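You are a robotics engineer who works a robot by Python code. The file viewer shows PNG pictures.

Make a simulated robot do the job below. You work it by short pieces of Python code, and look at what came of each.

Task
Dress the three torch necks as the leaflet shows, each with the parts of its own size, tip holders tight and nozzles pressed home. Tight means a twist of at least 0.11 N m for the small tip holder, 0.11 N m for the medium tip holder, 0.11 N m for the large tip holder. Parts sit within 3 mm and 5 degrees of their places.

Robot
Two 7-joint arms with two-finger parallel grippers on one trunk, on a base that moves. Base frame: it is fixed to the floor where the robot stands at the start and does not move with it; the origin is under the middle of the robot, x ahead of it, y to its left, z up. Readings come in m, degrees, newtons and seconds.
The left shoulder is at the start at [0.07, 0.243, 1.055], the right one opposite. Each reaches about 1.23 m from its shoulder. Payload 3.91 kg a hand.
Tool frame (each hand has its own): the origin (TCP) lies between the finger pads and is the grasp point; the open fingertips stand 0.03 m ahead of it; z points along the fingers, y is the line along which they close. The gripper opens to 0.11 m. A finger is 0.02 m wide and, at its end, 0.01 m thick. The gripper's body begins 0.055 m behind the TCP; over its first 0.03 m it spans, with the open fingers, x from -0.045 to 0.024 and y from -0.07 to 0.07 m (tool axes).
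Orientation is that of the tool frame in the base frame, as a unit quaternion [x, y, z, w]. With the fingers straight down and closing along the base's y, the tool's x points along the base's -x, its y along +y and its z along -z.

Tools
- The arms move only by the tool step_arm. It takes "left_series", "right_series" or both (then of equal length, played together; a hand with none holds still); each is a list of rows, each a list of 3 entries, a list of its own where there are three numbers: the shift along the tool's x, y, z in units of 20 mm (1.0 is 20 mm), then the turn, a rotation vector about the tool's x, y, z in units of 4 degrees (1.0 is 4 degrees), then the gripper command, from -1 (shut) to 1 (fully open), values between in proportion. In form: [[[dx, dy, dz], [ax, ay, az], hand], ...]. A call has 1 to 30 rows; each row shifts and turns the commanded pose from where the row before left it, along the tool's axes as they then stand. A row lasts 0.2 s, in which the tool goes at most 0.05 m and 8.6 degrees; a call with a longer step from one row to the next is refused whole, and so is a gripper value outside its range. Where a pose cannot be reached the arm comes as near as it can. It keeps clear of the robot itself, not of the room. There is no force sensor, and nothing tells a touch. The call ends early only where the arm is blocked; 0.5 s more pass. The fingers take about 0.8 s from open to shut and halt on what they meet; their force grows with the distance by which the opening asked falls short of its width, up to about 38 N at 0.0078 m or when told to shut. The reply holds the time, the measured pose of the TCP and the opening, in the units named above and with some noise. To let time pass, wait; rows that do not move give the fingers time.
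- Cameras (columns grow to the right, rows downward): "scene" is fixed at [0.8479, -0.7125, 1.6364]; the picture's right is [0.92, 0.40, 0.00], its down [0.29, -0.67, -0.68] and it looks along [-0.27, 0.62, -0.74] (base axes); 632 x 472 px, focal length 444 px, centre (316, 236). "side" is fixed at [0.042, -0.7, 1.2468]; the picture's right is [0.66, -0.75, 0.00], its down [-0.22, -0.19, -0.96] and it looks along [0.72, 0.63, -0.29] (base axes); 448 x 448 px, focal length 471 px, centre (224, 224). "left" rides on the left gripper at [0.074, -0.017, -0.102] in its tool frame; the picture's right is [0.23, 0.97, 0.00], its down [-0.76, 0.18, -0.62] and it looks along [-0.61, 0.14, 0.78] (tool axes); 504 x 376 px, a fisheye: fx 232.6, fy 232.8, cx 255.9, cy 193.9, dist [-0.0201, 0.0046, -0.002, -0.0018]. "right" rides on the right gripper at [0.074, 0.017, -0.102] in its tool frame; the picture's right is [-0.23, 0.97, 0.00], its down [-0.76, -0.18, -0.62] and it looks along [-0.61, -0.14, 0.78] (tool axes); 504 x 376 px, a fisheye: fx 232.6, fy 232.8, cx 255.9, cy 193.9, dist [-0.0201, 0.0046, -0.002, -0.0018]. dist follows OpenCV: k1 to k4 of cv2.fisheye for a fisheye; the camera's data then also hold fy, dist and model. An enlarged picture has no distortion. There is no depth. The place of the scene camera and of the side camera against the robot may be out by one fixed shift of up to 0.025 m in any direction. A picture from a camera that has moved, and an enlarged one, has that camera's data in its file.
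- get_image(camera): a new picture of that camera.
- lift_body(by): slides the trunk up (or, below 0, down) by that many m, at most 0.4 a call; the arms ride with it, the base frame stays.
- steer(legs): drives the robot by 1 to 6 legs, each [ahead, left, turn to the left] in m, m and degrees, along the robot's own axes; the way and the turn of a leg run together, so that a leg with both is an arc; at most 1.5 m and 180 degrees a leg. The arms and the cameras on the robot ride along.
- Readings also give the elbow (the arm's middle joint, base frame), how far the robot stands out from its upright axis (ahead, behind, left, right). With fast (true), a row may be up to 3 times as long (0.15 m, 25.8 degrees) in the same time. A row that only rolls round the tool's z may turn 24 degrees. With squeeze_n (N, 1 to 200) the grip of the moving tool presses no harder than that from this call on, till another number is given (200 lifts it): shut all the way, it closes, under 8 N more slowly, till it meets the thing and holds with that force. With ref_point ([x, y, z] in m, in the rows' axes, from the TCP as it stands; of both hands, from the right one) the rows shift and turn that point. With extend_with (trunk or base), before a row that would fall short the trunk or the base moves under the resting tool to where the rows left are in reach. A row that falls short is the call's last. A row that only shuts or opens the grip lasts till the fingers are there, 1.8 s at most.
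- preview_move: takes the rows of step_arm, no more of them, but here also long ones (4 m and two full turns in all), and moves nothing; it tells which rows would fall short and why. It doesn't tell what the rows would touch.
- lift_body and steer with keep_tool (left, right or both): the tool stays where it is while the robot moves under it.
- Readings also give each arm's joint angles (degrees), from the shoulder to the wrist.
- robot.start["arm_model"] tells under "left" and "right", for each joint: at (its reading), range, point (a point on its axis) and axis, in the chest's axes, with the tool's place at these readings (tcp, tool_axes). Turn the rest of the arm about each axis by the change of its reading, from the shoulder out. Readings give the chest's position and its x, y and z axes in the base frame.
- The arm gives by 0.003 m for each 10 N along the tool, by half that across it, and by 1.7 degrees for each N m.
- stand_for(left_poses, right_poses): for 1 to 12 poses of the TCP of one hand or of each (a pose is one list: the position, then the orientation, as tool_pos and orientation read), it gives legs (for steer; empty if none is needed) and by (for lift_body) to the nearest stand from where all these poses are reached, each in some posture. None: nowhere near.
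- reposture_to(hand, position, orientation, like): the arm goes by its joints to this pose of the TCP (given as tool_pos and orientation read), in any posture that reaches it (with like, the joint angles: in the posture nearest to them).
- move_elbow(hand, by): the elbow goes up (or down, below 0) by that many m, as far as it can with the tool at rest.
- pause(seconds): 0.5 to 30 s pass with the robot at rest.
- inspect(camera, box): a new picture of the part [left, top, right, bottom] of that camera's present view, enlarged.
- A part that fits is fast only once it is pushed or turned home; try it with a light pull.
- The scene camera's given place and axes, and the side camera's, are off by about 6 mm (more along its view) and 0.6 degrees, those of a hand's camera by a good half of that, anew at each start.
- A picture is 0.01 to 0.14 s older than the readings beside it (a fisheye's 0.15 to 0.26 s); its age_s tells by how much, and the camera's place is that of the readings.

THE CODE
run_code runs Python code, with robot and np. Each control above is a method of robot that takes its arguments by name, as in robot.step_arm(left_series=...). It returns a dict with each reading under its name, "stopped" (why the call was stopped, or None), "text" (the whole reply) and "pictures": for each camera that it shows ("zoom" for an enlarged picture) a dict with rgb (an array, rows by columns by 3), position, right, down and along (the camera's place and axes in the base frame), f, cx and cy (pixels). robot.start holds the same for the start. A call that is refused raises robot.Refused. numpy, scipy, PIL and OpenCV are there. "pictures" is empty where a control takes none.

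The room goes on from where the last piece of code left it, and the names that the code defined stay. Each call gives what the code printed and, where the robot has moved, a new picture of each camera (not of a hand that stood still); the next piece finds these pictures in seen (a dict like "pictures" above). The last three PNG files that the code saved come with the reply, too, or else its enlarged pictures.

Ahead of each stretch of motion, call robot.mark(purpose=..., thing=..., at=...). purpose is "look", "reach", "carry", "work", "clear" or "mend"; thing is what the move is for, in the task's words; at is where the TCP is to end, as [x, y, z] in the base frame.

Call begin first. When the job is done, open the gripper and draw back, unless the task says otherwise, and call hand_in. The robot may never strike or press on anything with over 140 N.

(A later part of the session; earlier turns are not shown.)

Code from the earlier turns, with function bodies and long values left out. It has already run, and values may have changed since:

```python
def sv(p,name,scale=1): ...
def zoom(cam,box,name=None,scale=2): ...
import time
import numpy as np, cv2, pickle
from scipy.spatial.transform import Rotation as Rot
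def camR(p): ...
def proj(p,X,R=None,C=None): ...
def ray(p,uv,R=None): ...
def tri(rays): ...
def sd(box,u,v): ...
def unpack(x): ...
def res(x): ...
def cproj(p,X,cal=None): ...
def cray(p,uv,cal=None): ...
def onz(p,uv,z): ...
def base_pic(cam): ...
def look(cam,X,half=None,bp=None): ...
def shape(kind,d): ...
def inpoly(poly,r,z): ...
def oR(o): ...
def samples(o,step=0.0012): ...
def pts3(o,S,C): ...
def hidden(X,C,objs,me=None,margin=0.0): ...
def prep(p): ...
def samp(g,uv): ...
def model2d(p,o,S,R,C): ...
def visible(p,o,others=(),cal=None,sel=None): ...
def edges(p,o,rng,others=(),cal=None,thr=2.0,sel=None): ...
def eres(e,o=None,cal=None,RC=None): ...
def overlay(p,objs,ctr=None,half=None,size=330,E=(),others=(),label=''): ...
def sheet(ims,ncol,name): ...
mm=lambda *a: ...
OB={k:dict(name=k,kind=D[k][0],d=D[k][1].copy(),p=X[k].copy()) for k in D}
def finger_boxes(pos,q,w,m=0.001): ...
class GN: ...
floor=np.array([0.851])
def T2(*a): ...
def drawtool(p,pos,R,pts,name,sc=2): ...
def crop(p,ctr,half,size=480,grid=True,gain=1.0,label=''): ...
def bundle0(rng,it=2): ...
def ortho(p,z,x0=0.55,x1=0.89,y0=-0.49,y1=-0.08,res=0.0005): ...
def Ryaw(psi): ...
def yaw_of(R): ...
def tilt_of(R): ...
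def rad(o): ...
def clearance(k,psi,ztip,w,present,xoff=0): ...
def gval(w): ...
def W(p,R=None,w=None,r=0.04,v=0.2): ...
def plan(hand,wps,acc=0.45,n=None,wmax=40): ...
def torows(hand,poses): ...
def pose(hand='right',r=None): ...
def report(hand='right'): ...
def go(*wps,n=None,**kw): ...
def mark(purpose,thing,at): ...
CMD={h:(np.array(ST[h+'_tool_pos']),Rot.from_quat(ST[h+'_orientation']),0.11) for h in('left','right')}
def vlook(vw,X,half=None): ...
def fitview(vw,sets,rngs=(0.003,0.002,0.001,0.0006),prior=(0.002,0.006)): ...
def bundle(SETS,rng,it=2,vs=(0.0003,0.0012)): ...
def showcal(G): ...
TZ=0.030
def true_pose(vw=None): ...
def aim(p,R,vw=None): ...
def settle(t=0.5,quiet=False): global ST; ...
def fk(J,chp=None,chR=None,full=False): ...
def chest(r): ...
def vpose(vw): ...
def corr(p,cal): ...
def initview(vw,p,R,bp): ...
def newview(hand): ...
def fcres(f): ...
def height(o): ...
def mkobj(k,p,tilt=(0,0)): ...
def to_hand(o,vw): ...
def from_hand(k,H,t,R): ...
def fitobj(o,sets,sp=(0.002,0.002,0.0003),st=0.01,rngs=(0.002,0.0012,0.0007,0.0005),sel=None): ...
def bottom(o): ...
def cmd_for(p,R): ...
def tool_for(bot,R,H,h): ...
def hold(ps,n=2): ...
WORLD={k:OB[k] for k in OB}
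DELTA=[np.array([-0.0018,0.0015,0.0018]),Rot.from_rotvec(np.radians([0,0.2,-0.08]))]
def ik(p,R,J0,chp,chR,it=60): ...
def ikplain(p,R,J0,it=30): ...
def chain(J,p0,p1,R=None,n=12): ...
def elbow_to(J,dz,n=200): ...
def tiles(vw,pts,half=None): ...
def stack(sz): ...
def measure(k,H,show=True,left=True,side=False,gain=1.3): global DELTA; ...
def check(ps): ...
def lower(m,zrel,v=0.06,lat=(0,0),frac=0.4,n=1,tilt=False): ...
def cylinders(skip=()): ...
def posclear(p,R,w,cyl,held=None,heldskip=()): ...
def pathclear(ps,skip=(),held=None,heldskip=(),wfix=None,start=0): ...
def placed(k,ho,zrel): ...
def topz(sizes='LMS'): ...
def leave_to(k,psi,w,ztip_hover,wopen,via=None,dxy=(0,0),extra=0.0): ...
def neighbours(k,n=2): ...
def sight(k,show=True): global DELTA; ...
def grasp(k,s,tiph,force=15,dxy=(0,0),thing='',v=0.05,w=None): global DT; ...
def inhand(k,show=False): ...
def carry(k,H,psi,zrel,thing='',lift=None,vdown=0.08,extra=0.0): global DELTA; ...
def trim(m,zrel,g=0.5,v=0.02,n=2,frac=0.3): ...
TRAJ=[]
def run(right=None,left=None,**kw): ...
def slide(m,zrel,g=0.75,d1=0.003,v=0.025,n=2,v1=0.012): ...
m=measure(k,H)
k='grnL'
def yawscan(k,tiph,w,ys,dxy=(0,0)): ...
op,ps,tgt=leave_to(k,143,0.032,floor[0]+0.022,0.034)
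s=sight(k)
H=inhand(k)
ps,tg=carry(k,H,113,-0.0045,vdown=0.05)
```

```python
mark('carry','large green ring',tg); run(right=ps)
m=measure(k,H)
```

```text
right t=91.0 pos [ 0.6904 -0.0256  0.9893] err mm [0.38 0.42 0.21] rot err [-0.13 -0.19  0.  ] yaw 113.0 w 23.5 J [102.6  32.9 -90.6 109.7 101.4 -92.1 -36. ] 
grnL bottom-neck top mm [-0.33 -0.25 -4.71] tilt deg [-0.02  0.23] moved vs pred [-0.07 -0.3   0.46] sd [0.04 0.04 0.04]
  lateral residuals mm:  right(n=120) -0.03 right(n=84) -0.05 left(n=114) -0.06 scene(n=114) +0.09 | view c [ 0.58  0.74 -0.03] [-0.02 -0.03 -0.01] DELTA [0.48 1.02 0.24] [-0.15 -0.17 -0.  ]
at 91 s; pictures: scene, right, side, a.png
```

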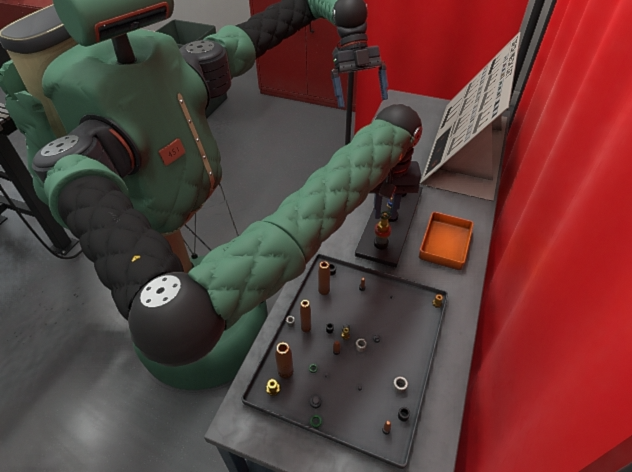

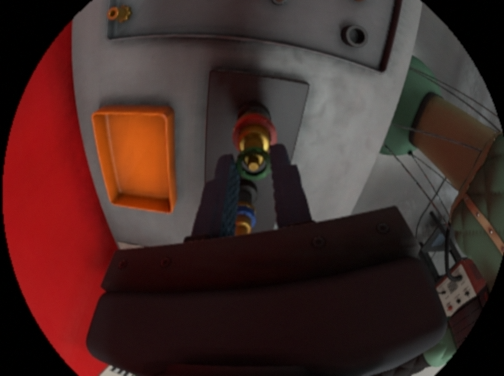

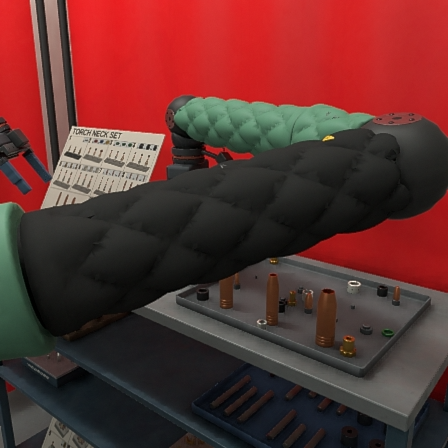

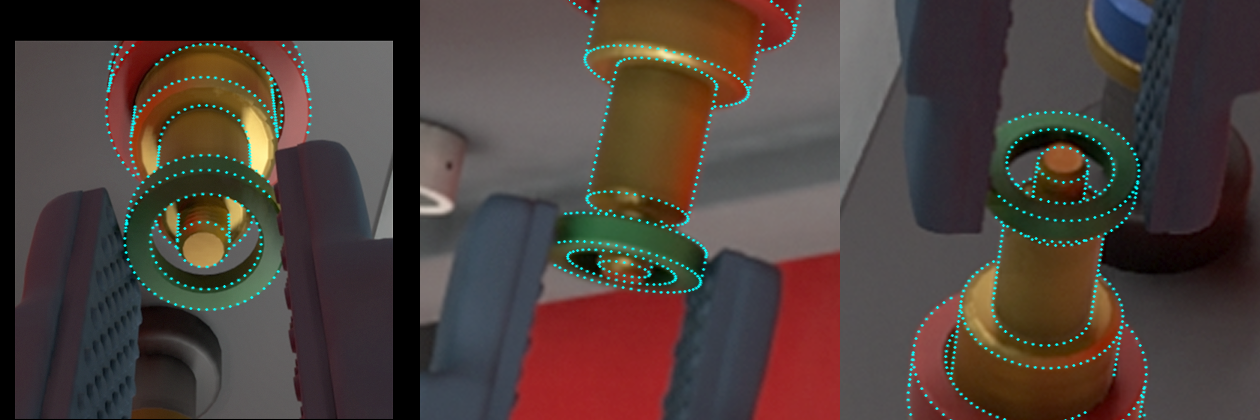

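```python
H=m['H']; ps=slide(m,-0.0310); mark('carry','large green ring',ps[-1][0]); run(right=ps)
m=measure(k,H)
```

```text
right t=92.9 pos [ 0.6911 -0.0242  0.9642] err mm [0.84 1.63 1.41] rot err [-0.16 -0.03  0.  ] yaw 113.0 w 23.5 J [101.5  32.9 -92.1 110.1 100.  -90.5 -35.9] 
grnL bottom-neck top mm [  0.35   0.22 -30.02] tilt deg [-0.36  0.66] moved vs pred [ 0.06 -0.09 -0.11] sd [0.04 0.06 0.06]
  lateral residuals mm:  right(n=65) -0.01 right(n=64) -0.02 left(n=80) -0.10 scene(n=71) -0.01 | view c [ 0.13 -0.21  0.07] [-0.03 -0.03 -0.03] DELTA [0.86 1.44 1.33] [-0.17 -0.1  -0.03]
at 93 s; pictures: scene, right, side, a.png
```

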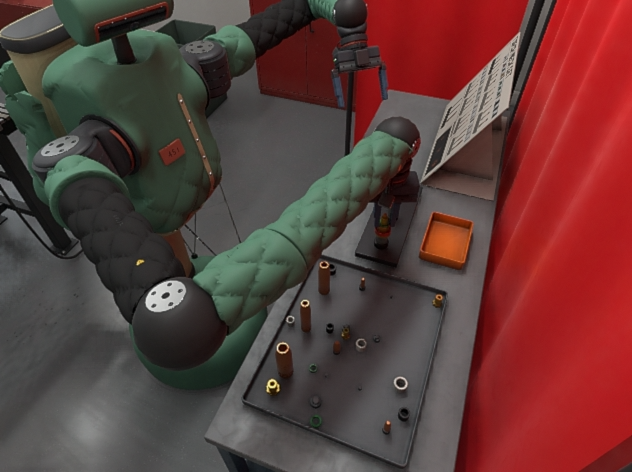

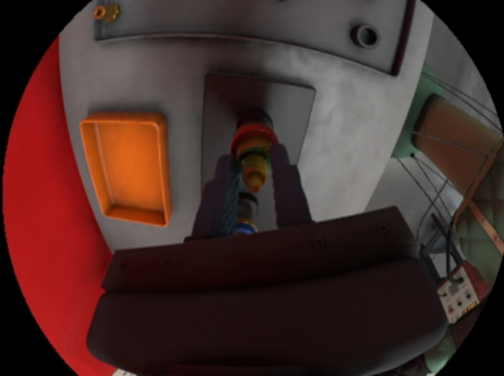

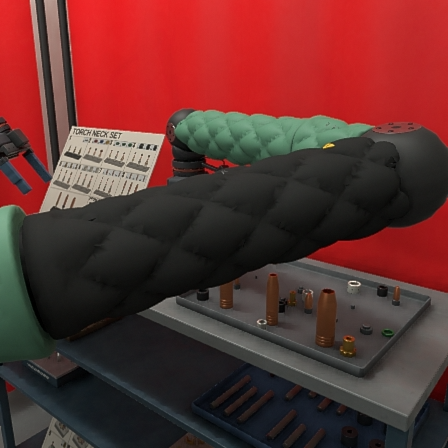

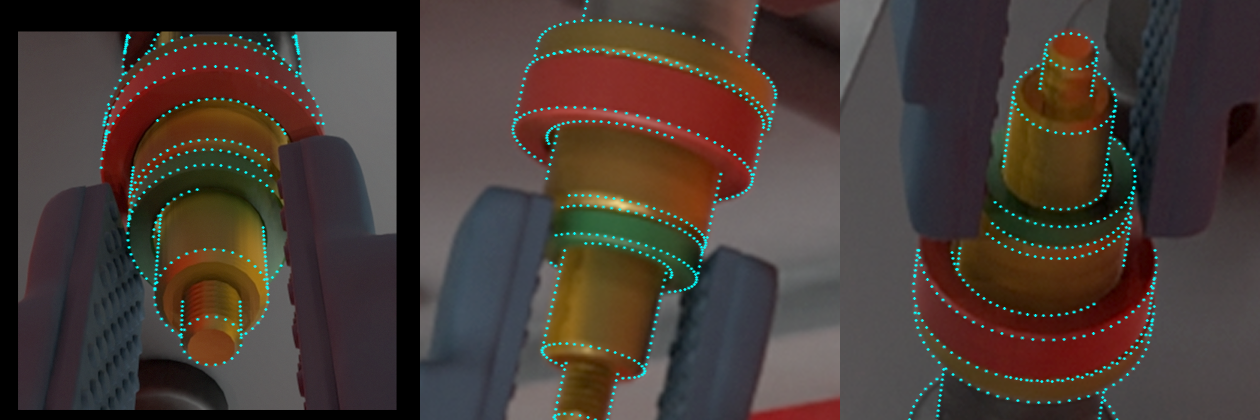

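```python
placed('grnL',m['ho'],-0.0305)
k='grnM'
yawscan(k,0.0005,0.028,(85,88,91,94),dxy=(0,0.0025))
op,ps,tgt=leave_to(k,91,0.028,floor[0]+0.018,0.034,dxy=(0,0.0025))
pathclear(ps); check(op+ps)
mark('clear','large green ring',CMD['right'][0]); run(right=op,quiet=True)
mark('reach','medium green ring',tgt); run(right=ps)
s=sight(k)
vL=newview('left'); sv(vlook(vL,OB['neckL']['p']-[0,0,0.03],30),'c.png',1.2)
```

```text
grnM [(85, np.float64(3.0)), (88, np.float64(4.3)), (91, np.float64(5.6)), (94, np.float64(4.5))]
clear: neckL/finger 4.3@0, grnL/finger 4.6@0, wall 5.7@17, peg/finger 11.1@16, nozL/upfinger 41.4@12 | rows 21
right t=98.0 pos [ 0.7068 -0.4514  0.9012] err mm [-1.23 -0.31 -0.38] rot err [ 0.16  0.   -0.03] yaw 91.0 w 28.5 J [ 96.8  69.9 -93.9 109.1  92.8 -91.2 -51.9] 
grnM tool-part xy mm [-1.22  1.56] tips over floor 17.5 tilt [-0.05 -0.14] part shift [-0.01  0.    0.  ] view c [ 0.83 -0.63  0.09] DELTA [-0.82 -0.44  0.1 ] [ 0.14 -0.05  0.  ] ['grnM', 'hldL', 'nozL']
at 98 s; pictures: scene, right, side, a.png, c.png
```

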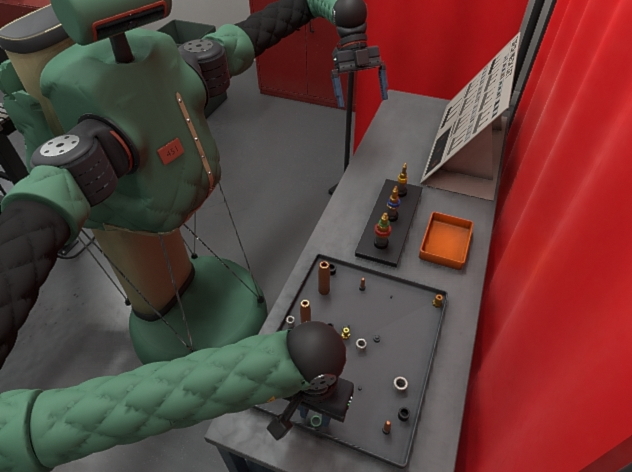

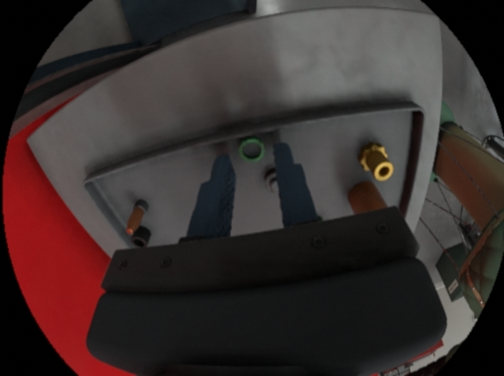

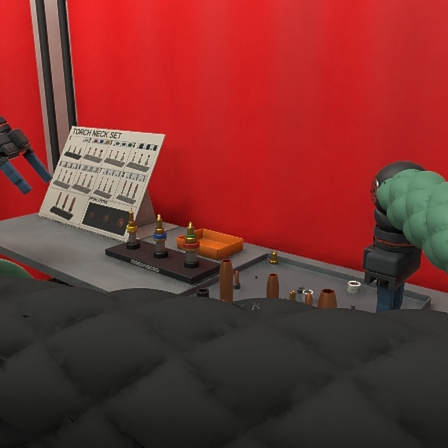

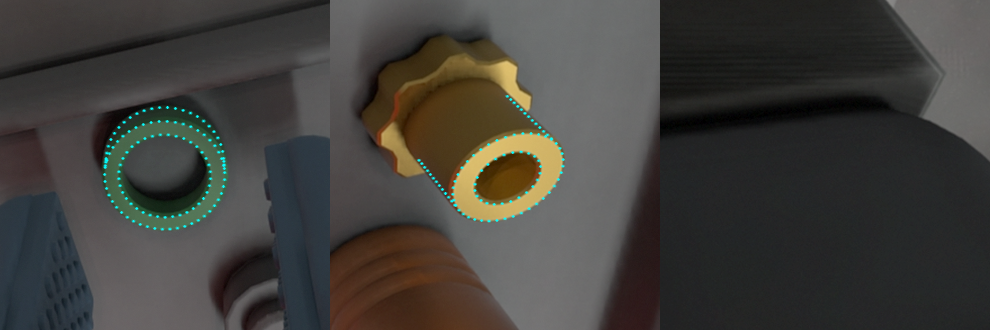

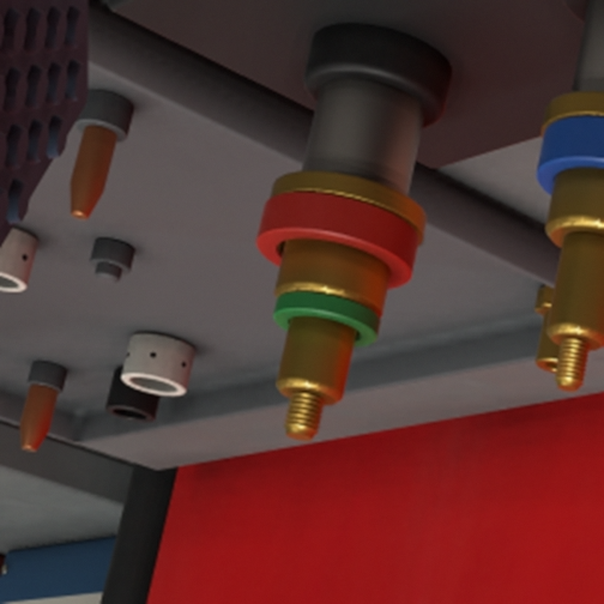

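```python
DT=[np.array([0.0,0.0003,0.0003]),Rot.identity()]
grasp(k,s,0.0007,force=12,thing='medium green ring',v=0.04,dxy=(0,0.002))
H=inhand(k)
ps,tg=carry(k,H,113,-0.0045,vdown=0.05)
```

```text
clear: wall 4.6@2 | rows 3
right t=100.4 pos [ 0.7075 -0.452   0.8869] err mm [-1.16 -0.84  2.26] rot err [-0.    0.16 -0.03] yaw 91.0 w 17.8 J [ 97.1  69.7 -96.  108.8  92.5 -89.6 -52. ] 
grnM in hand [ 2.07  0.07 27.28] axis [-0.06  0.19] bottom beyond tips 2.1 shift [ 0.38 -0.32  0.04] w 17.8 d 18.6
clear: wall 5.9@1, neckM/finger 6.5@20, peg/held 14.4@1, neckL/held 29.1@13, neckL/finger 36.5@12 | rows 25
at 100 s; pictures: scene, right, side, b.png
```

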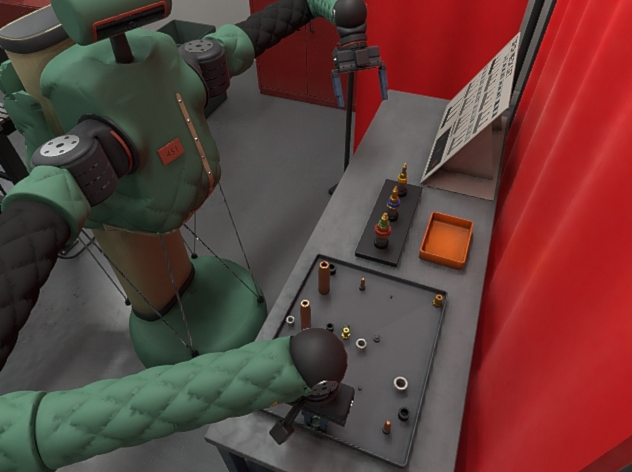

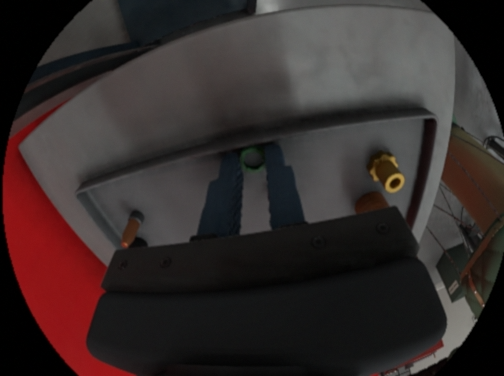

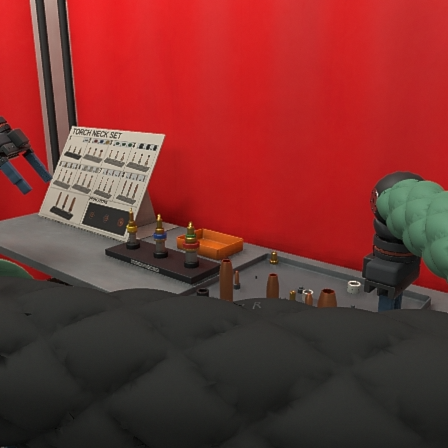

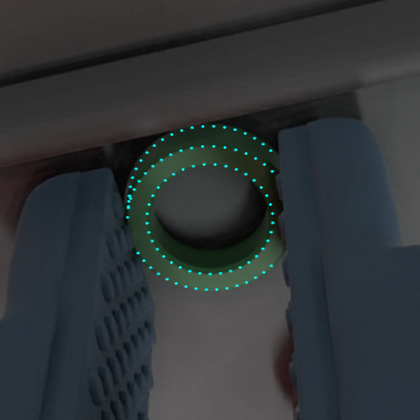

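```python
mark('carry','medium green ring',tg); run(right=ps)
m=measure(k,H)
```

```text
right t=105.5 pos [0.6864 0.0722 0.9918] err mm [0.71 1.17 0.8 ] rot err [-0.13 -0.19  0.1 ] yaw 113.1 w 17.8 J [102.8  23.1 -90.4 104.8 101.9 -91.3 -31.3] 
grnM bottom-neck top mm [ 0.58 -0.51 -4.58] tilt deg [-0.31 -0.  ] moved vs pred [ 0.23 -0.    0.16] sd [0.05 0.06 0.05]
  lateral residuals mm:  right(n=89) -0.04 right(n=64) -0.09 left(n=71) -0.02 scene(n=85) +0.07 | view c [-0.18 -0.55 -0.14] [ 0.08  0.04 -0.02] DELTA [1.06 0.42 0.65] [-0.05 -0.17  0.09]
at 106 s; pictures: scene, right, side, a.png
```

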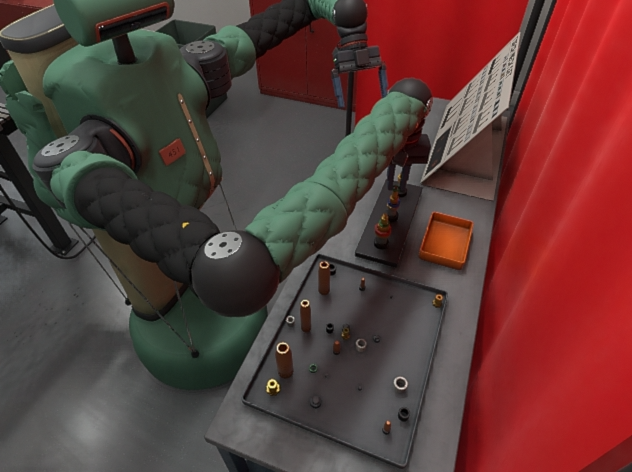

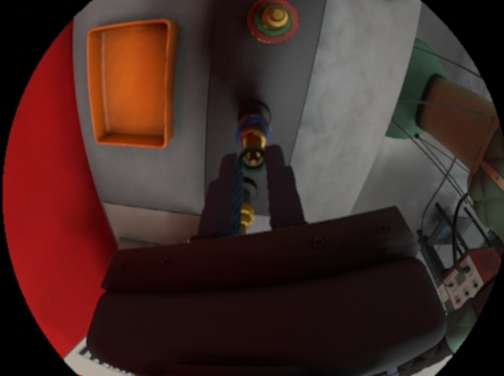

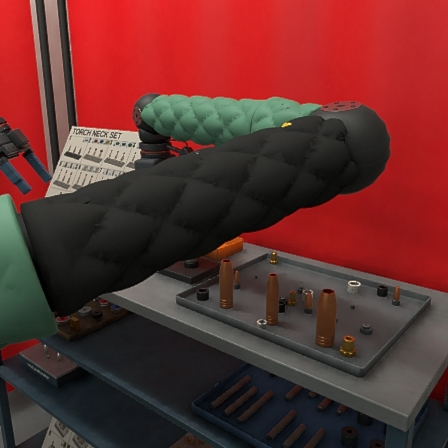

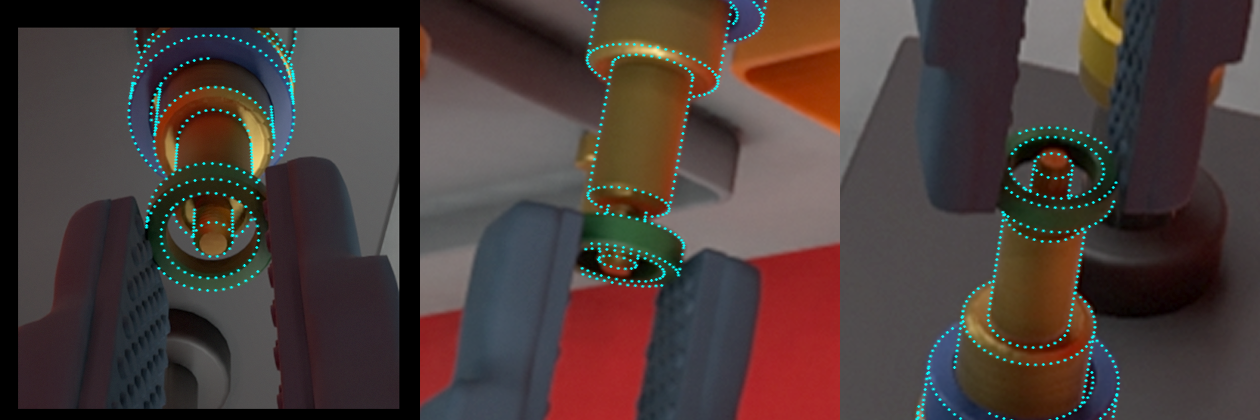

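```python
H=m['H']; ps=slide(m,-0.0308,g=0.6); mark('carry','medium green ring',ps[-1][0]); run(right=ps)
m=measure(k,H)
```

```text
right t=107.4 pos [0.6864 0.0725 0.9674] err mm [1.06 1.17 2.62] rot err [ 0.03 -0.16  0.1 ] yaw 113.1 w 17.8 J [101.4  23.1 -91.7 105.3 100.3 -89.8 -31.1] 
grnM bottom-neck top mm [  0.86  -0.14 -29.28] tilt deg [-0.2 -0.2] moved vs pred [ 0.1  -0.21  0.04] sd [0.05 0.07 0.06]
  lateral residuals mm:  right(n=56) -0.02 right(n=59) -0.01 left(n=45) +0.07 scene(n=56) +0.11 | view c [ 0.28 -1.16 -0.31] [ 0.    0.03 -0.05] DELTA [1.63 0.64 2.14] [ 0.01 -0.1   0.1 ]
at 107 s; pictures: scene, right, side, a.png
```

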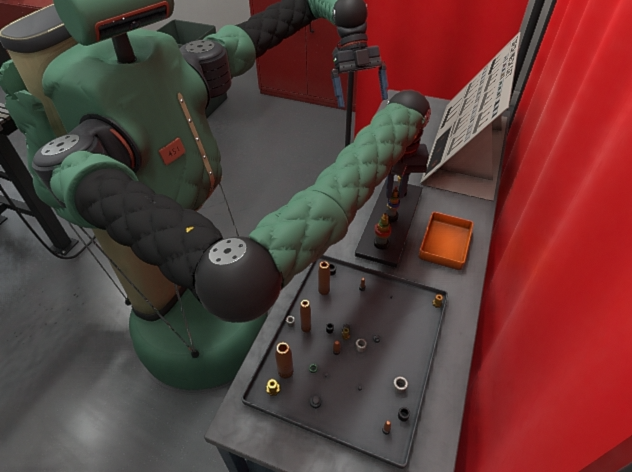

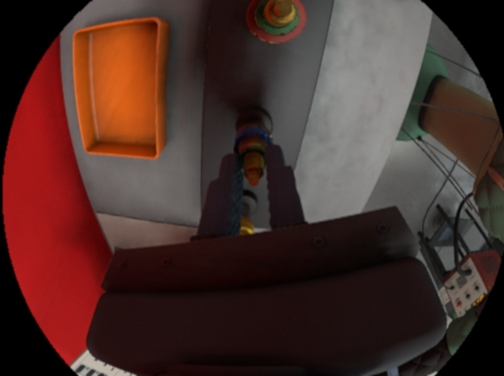

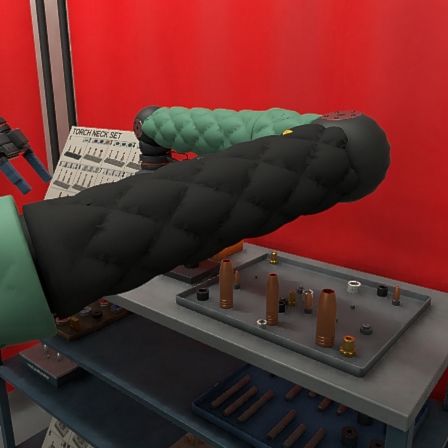

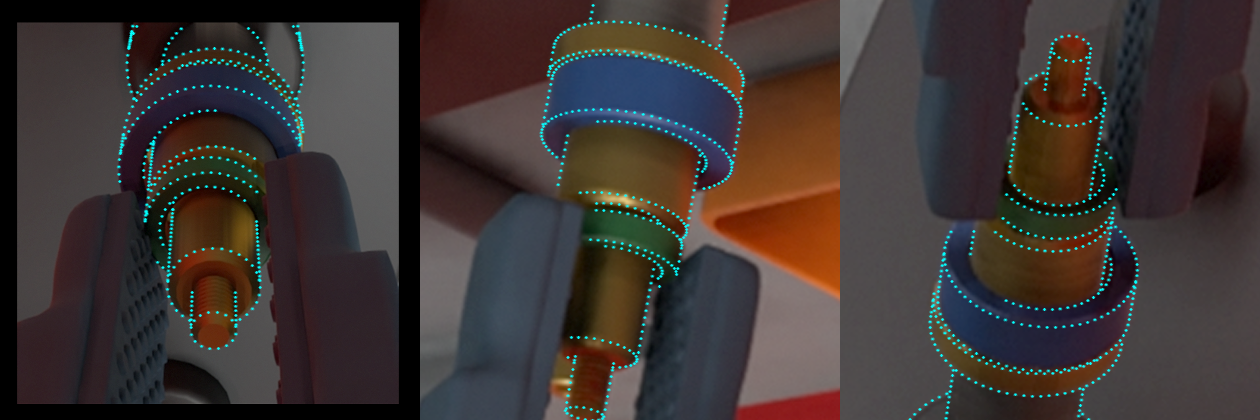

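```python
placed('grnM',m['ho'],-0.0305)
k='grnS'
yawscan(k,0.0005,0.025,range(0,55,5))
op,ps,tgt=leave_to(k,25,0.025,floor[0]+0.016,0.030)
cl=pathclear(ps); check(op+ps); assert cl>0.003
mark('clear','medium green ring',CMD['right'][0]); run(right=op,quiet=True)
mark('reach','small green ring',tgt); run(right=ps)
s=sight(k)
vL=newview('left'); sv(vlook(vL,OB['neckM']['p']-[0,0,0.03],30),'c.png',1.2)
```

```text
grnS [(0, np.float64(10.4)), (5, np.float64(12.2)), (10, np.float64(13.8)), (15, np.float64(14.9)), (20, np.float64(13.8)), (25, np.float64(12.4)), (30, np.float64(10.7)), (35, np.float64(9.0)), (40, np.float64(7.0)), (45, np.float64(5.0)), (50, np.float64(3.4))]
clear: grnM/finger 3.9@0, neckM/finger 7.6@1, grnS/finger 11.4@21, peg/finger 12.4@21, neckL/finger 20.4@6 | rows 25
right t=113.5 pos [ 0.6641 -0.3642  0.9003] err mm [-1.12  1.36  0.42] rot err [ 0.02 -0.11  0.18] yaw 25.2 w 24.9 J [ 102.    67.  -100.   118.    94.3  -88.4   25.4] 
grnS tool-part xy mm [-0.48  0.72] tips over floor 15.8 tilt [-0.11 -0.02] part shift [-0.07  0.06  0.01] view c [ 0.32 -0.42 -0.18] DELTA [-0.48  1.02  0.07] [ 0.02 -0.11  0.1 ] ['grnS', 'nozL', 'hldL']
at 114 s; pictures: scene, right, side, a.png, c.png
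```

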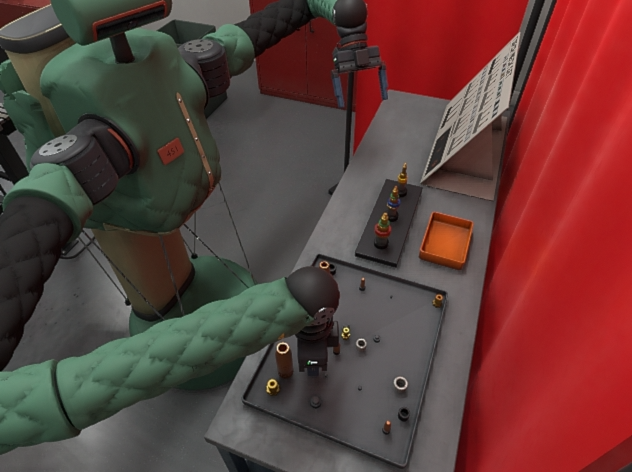

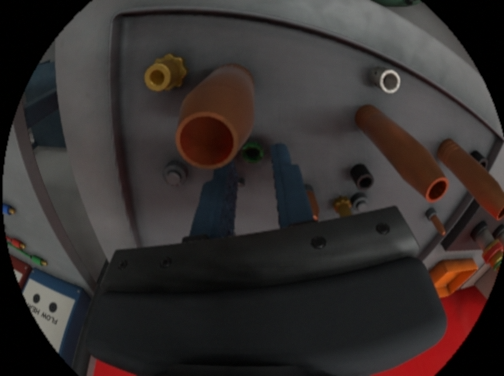

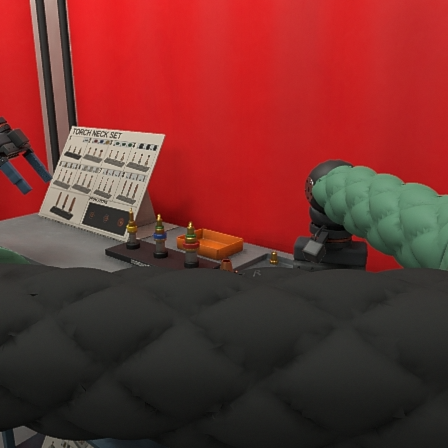

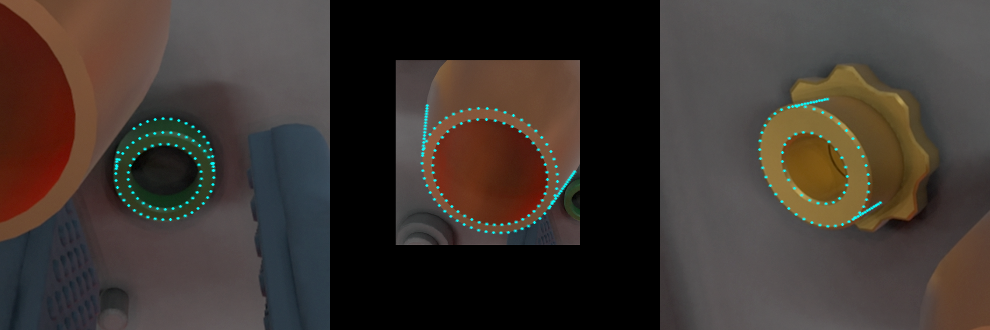

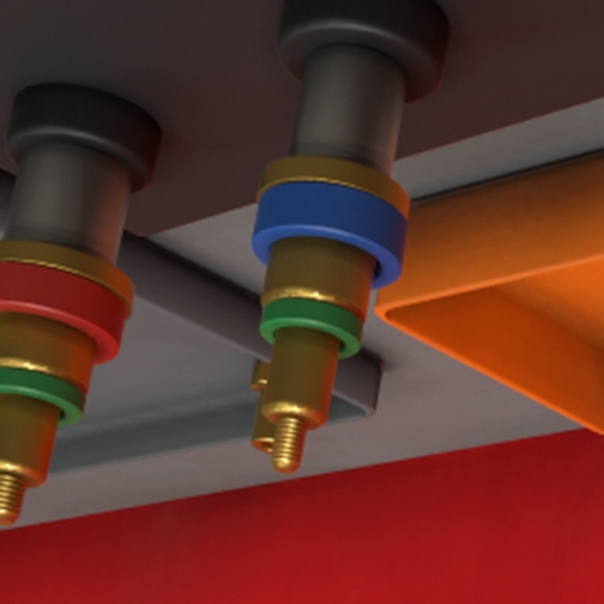

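```python
DT=[np.array([-0.0003,0.0006,0.0012]),Rot.identity()]
grasp(k,s,0.0007,force=12,thing='small green ring',v=0.04)
H=inhand(k)
DN=[np.array([0.0011,0.0006,0.0007]),Rot.identity()]
ps,tg=carry(k,H,113,-0.0045,vdown=0.05)
```

```text
clear: peg/finger 12.4@2 | rows 3
right t=115.7 pos [ 0.6669 -0.3646  0.8841] err mm [1.39 1.33 0.08] rot err [-0.02  0.11  0.07] yaw 25.1 w 15.1 J [ 103.    66.8 -102.6  117.7   94.1  -87.    25.2] 
grnS in hand [ 0.95  0.04 25.14] axis [0.09 0.04] bottom beyond tips -0.2 shift [ 0.48 -0.53  0.02] w 15.1 d 15.2
clear: neckS/finger 5.2@23, peg/finger 11.1@1, nozL/upfinger 25.8@1, nozS/finger 27.3@5, nozL/finger 29.3@3 | rows 27
at 116 s; pictures: scene, right, side, b.png
```

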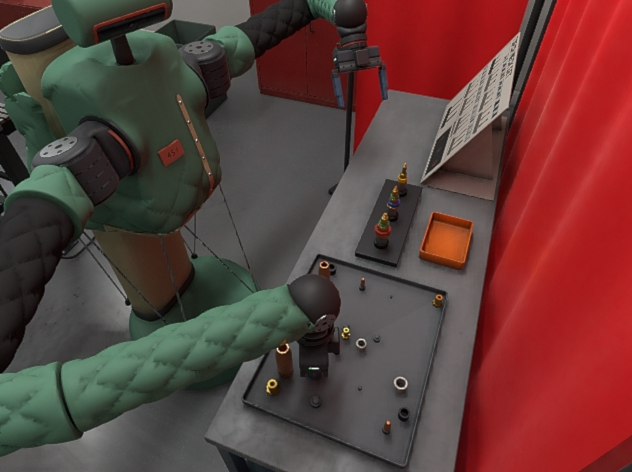

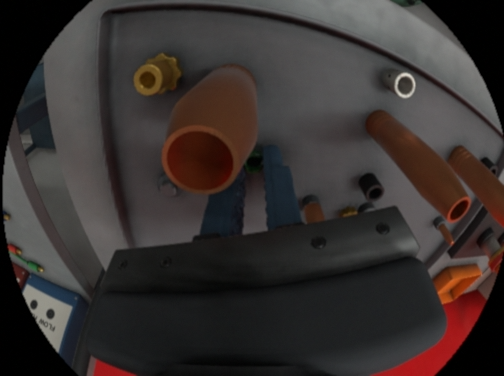

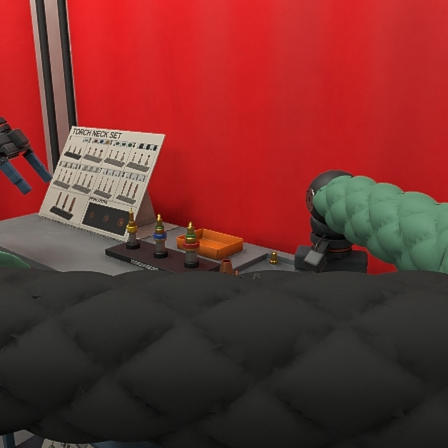

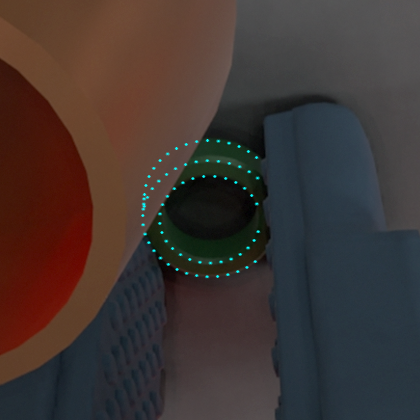

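```python
mark('carry','small green ring',tg); run(right=ps)
m=measure(k,H)
```

```text
right t=121.3 pos [0.6834 0.167  0.9876] err mm [ 0.97  1.77 -1.35] rot err [-0.1   0.06 -0.16] yaw 112.8 w 15.1 J [102.4  13.3 -90.3  97.9 102.  -90.8 -28.3] 
grnS bottom-neck top mm [-0.04  1.28 -4.71] tilt deg [-0.05  0.27] moved vs pred [ 0.16  0.12 -0.21] sd [0.05 0.07 0.07]
  lateral residuals mm:  right(n=73) +0.02 right(n=52) -0.02 left(n=53) +0.04 scene(n=57) -0.06 | view c [-0.44 -0.35  2.34] [-0.09  0.03  0.04] DELTA [0.98 1.86 0.7 ] [-0.19  0.18 -0.05]
at 121 s; pictures: scene, right, side, a.png
```

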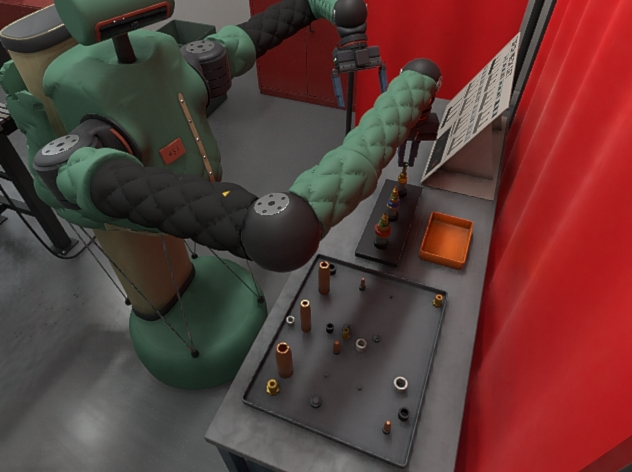

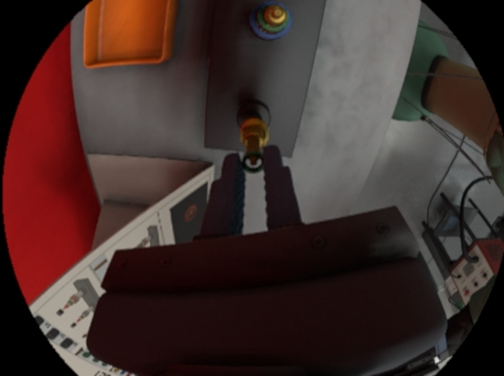

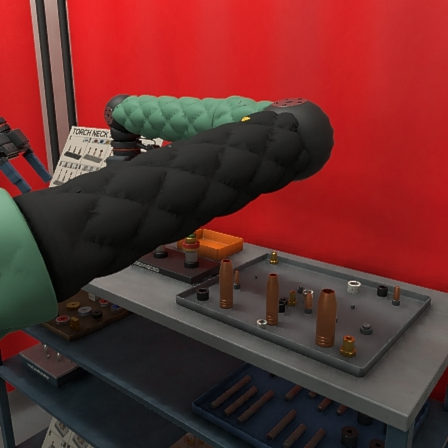

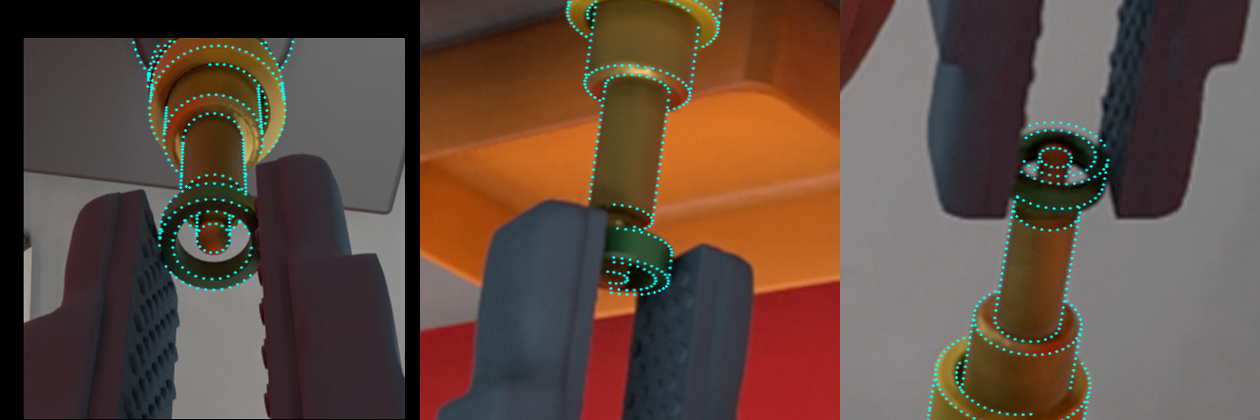

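```python
lib=r'''
def joint(M,rngs=(0.0015,0.001,0.0007,0.0005),dz0=0.0):
    k=M['k']; vh=M['vh']; vL=M.get('vL'); H0=M['H0']; Wl=list(WORLD.values())
    Hp=H0[0].copy(); Ht=np.zeros(2); ho=from_hand(k,H0,*vpose(vh)); vh['c'][2]+=dz0
    def upd():
        a=H0[1]+[Ht[0],Ht[1],0]; o=from_hand(k,(Hp,a/np.linalg.norm(a)),*vpose(vh)); ho['p'][:]=o['p']; ho['tilt'][:]=o['tilt']; return ho
    p0={id(o):o['p'].copy() for o in Wl if o.get('on')}
    for rng in rngs:
        upd(); t,R=vpose(vh); fb=finger_boxes(t,R.as_quat(),vh['w']+0.0015,0.0008); G=GN(); EE=[]
        G.var('R',vh['c']); G.fac(['R'],lambda:vh['c']/np.repeat((0.0006,0.0012),3))
        if vL: G.var('L',vL['c']); G.fac(['L'],lambda:vL['c']/np.repeat((0.0008,0.002),3))
        G.var('Hp',Hp); G.fac(['Hp'],lambda:(Hp-H0[0])/M['sp']); G.var('Ht',Ht,1e-4); G.fac(['Ht'],lambda:Ht/M['st'])
        for p,szs in M['pics']:
            cv={'right':['R'],'left':['L']}.get(p['cam'],[]); ot=Wl+fb+[ho]+(vL['fb'] if p['cam']=='left' else [])
            for o in [ho]+[o for s in szs for o in stack(s)]:
                e=edges(p,o,rng,ot)
                if not e: continue
                EE.append(e); rb=max(rng/0.0003*0.3,0.4)
                if o is ho: G.fac(list(set(cv+['R','Hp','Ht'])),lambda e=e:eres(e,upd())*e['mpp']/0.0003,rb)
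                elif o.get('on'):
                    nm=o['name']
                    if nm not in G.V: G.var(nm,o['p']); G.fac([nm],lambda o=o:(o['p']-p0[id(o)])/[0.0004,0.0004,0.0002])
                    G.fac(cv+[nm],lambda e=e:eres(e)*e['mpp']/0.0003,rb)
                else: G.fac(cv,lambda e=e:eres(e)*e['mpp']/0.0003,rb)
        G.solve(2)
    upd(); t,R=vpose(vh)
    sc=sum((np.abs(eres(e)/e['w'])*e['mpp']<0.00022).sum() for e in EE)
    M.update(ho=ho,E=EE,t=t,R=R,fb=fb,score=sc,H=to_hand(ho,vh),off=bottom(ho)-OB['neck'+k[-1]]['p'])
    return M
def snap(k,H,left=True,side=False,sp=0.0004,st=0.008):
    sz=k[-1]; nk=OB['neck'+sz]; vh=newview('right'); ho=from_hand(k,H,*vpose(vh)); h=height(ho)
    ctr=ho['p']-[0,0,min(h,0.03)*0.6]
    if h>0.05: ctr=bottom(ho)+[0,0,0.005]
    o1={'L':'M','M':'L','S':'M'}[sz]; M=dict(k=k,vh=vh,H0=H,ctr=ctr,sp=sp,st=st); pics=[]; show=[]
    def add(p,szs,sh=False):
        if p is not None:
            pics.append((p,szs))
            if sh: show.append(p)
    add(vlook(vh,ctr,40),sz,True); add(vlook(vh,nk['p']-[0,0,0.075],36),sz)
    if h>0.05: add(vlook(vh,ho['p']-[0,0,0.02],50),'')
    add(vlook(vh,OB['neck'+o1]['p']-[0,0,0.055],40),o1)
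    if left:
        vL=newview('left'); M['vL']=vL
        add(vlook(vL,ctr-[0,0,0.02],40),'SML',True); add(vlook(vL,OB['neck'+('S' if sz!='S' else 'L')]['p']-[0,0,0.04],40),'SML')
    add(look('scene',ctr-[0,0,0.01]),sz,True)
    if side: add(look('side',ctr-[0,0,0.01]),sz,True)
    M['pics']=pics; M['show']=show; return M
def solveM(M,starts=(0,),gain=1.3,show=True,half=0.028):
    global DELTA
    vh=M['vh']; best=None; on=[o for o in WORLD.values() if o.get('on')]; st0=[o['p'].copy() for o in on]
    for dz in starts:
        vh['c'][:]=0
        if M.get('vL'): M['vL']['c'][:]=0
        for o,p in zip(on,st0): o['p'][:]=p
        joint(M,dz0=dz); r=(M['score'],dict(M),vh['c'].copy(),M['vL']['c'].copy() if M.get('vL') else None,[o['p'].copy() for o in on])
        if len(starts)>1: print('   start',dz,'score',M['score'],np.round(M['off']*1000,2))
        if best is None or r[0]>best[0]: best=r
    M.update(best[1]); vh['c'][:]=best[2]
    if M.get('vL'): M['vL']['c'][:]=best[3]
    for o,p in zip(on,best[4]): o['p'][:]=p
    ho=M['ho']; k=M['k']; s=''
    for e in M['E']:
        if e['o'] is ho and len(e['S'])>15: s+=f" {e['p']['cam']} {np.median(np.abs(eres(e)/e['w']))*e['mpp']*1000:.2f}({len(e['S'])})"
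    DELTA=[M['t']-CMD['right'][0],M['R']*CMD['right'][1].inv()]
    print(k,'bottom-neck top mm',np.round(M['off']*1000,2),'tilt',np.round(np.degrees(ho['tilt']),2),'in-hand change',np.round((M['H'][0]-M['H0'][0])*1000,2),'| med res',s)
    print('   view c',np.round(vh['c'][:3]*1000,2),'DELTA',np.round(DELTA[0]*1000,2),np.round(np.degrees(DELTA[1].as_rotvec()),2))
    if show:
        ims=[overlay(p,[ho]+stack(k[-1]),M['ctr']-[0,0,0.004],half,400,others=M['fb']+list(WORLD.values())) for p in M['show']]
        sheet([(255*(m/255.)**(1/gain)).astype(np.uint8) for m in ims],len(ims),'a.png')
    return M
def measure(k,H,starts=(0,),**kw): return solveM(snap(k,H,**kw),starts)
'''
open('lib13.py','w').write(lib); exec(lib)
t0=time.time(); m=measure(k,H,starts=(0,0.0012,-0.0012)); print(time.time()-t0)
for n,o in WORLD.items():
    if o.get('on'): print(n,np.round((o['p']-OB['neck'+n[-1]]['p'])*1000,2))
```

```text
start 0 score 2641 [-0.1   1.8  -6.47]
   start 0.0012 score 2700 [-0.03  1.27 -4.86]
   start -0.0012 score 2518 [-0.17  1.93 -7.19]
grnS bottom-neck top mm [-0.03  1.27 -4.86] tilt [0.1  0.16] in-hand change [-0.03 -0.18  0.26] | med res  right 0.14(73) right 0.15(30) left 0.14(47) scene 0.22(60)
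   view c [-0.42 -0.34  2.24] DELTA [0.99 1.88 0.6 ] [-0.19  0.15 -0.06]
29.374814748764038
ringL [ -0.53  -0.69 -42.95]
ringM [  0.66   0.22 -43.02]
ringS [ -0.69  -0.32 -42.8 ]
grnL [  0.45   0.19 -25.91]
grnM [  0.31   0.17 -25.56]
at 121 s; pictures: a.png
```

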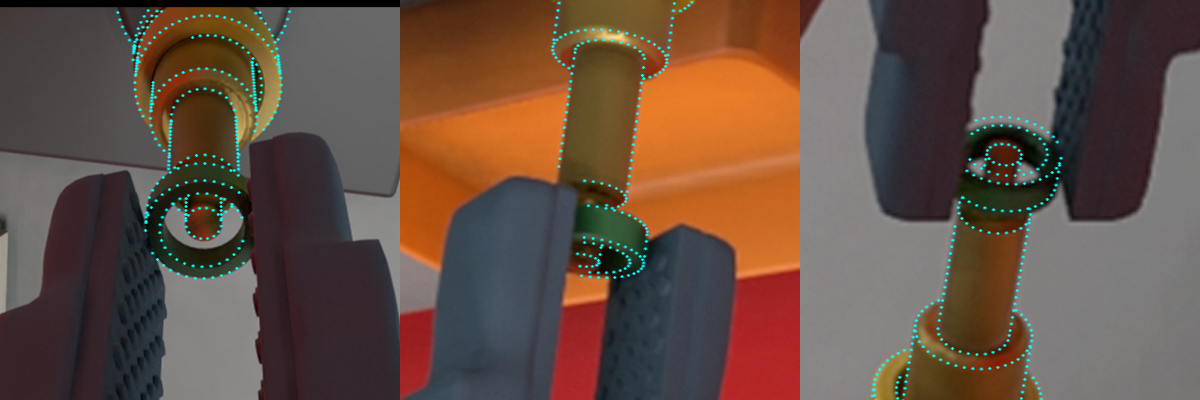

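```python
ims=[crop(p,m['ho']['p']-[0,0,0.003],0.016,500,gain=1.8)[0] for p in m['show']]
ims+=[(255*(overlay(p,[m['ho'],OB['neckS']],m['ho']['p']-[0,0,0.003],0.016,500,others=m['fb'])/255.)**(1/1.8)).astype(np.uint8) for p in m['show']]
sheet(ims,3,'a.png'); print(OB['grnS']['d'],H,m['H'])
```

```text
[0.0076 0.0057 0.0047] (array([0.001 , 0.    , 0.0251]), array([ 0.0015,  0.0008, -1.    ])) (array([ 0.0009, -0.0001,  0.0254]), array([ 0.0001,  0.0011, -1.    ]))
at 121 s; pictures: a.png
```

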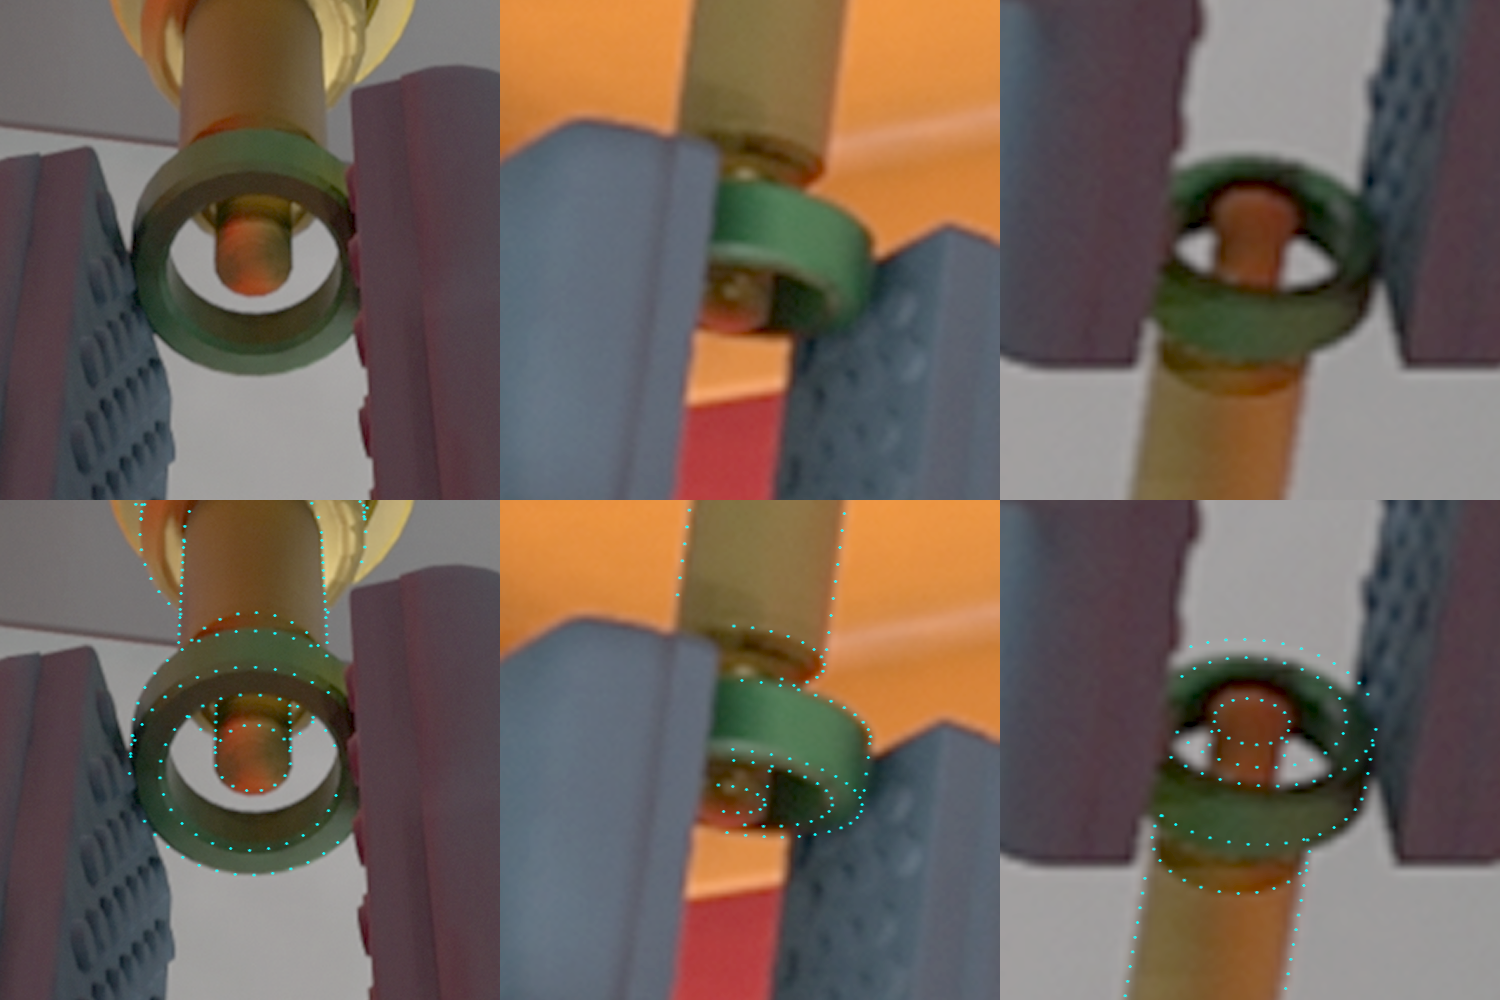

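```python
settle()
m=measure(k,H)
for tr in TRAJ[-12:]: print(len(tr['ps'])*0.2,tr['t'])
```

```text
right t=121.8 pos [0.6833 0.1671 0.9877] err mm [ 0.87  1.87 -1.25] rot err [-0.1   0.06 -0.16] yaw 112.8 w 15.1 J [102.4  13.3 -90.3  97.9 102.  -90.8 -28.3] 
grnS bottom-neck top mm [ 0.44  1.07 -5.82] tilt [0.06 0.07] in-hand change [-0.02 -0.04  0.31] | med res  right 0.16(75) right 0.11(30) left 0.13(46) scene 0.13(66)
   view c [ 0.25 -0.6   1.23] DELTA [ 1.58  1.72 -0.31] [-0.15  0.15 -0.08]
1.4000000000000001 87.3
3.6 91.0
1.8 92.9
0.2 93.8
4.2 98.0
1.2000000000000002 100.4
5.0 105.5
1.8 107.4
0.2 108.2
5.0 113.5
1.2000000000000002 115.7
5.4 121.3
at 122 s; pictures: scene, side, a.png
```

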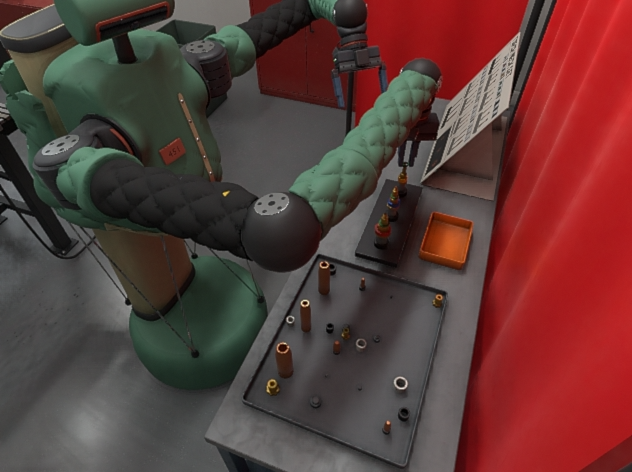

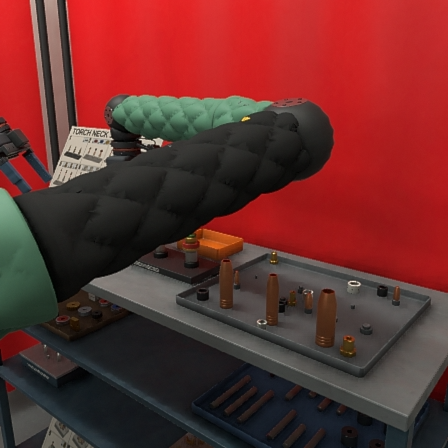

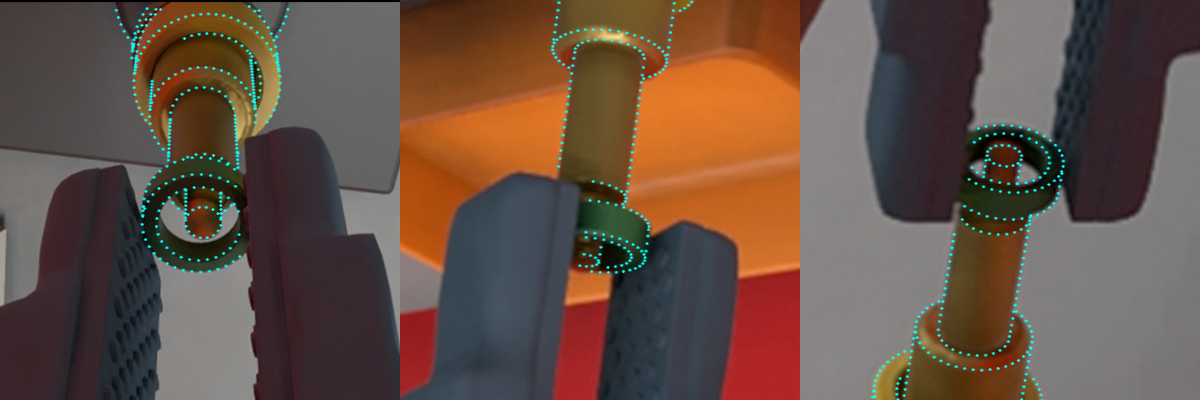

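```python
src=open('lib11.py').read().replace("hold(ps,3),tgt","hold(ps,1),tgt"); open('lib11.py','w').write(src); exec(src)
src=open('lib12.py').read().replace("ps=hold(plan('right',wps),3)","ps=hold(plan('right',wps),1)"); open('lib12.py','w').write(src); exec(src)
H=m['H']; ps=slide(m,-0.0312,g=0.65,d1=0.002,n=1); mark('carry','small green ring',ps[-1][0]); run(right=ps); settle(quiet=True)
m=measure(k,H)
```

```text
right t=123.4 pos [0.6827 0.1672 0.9646] err mm [0.55 2.67 1.03] rot err [-0.1   0.06  0.  ] yaw 113.0 w 15.1 J [101.2  13.4 -91.5  98.6 100.6 -89.4 -27.9] 
grnS bottom-neck top mm [ -0.2    0.16 -30.23] tilt [-0.1   0.25] in-hand change [ 0.01 -0.09  0.03] | med res  right 0.11(42) right 0.13(41) left 0.21(36) scene 0.17(42)
   view c [ 0.54 -0.59 -0.15] DELTA [1.12 1.54 0.69] [-0.25  0.14 -0.1 ]
at 124 s; pictures: scene, right, side, a.png
```

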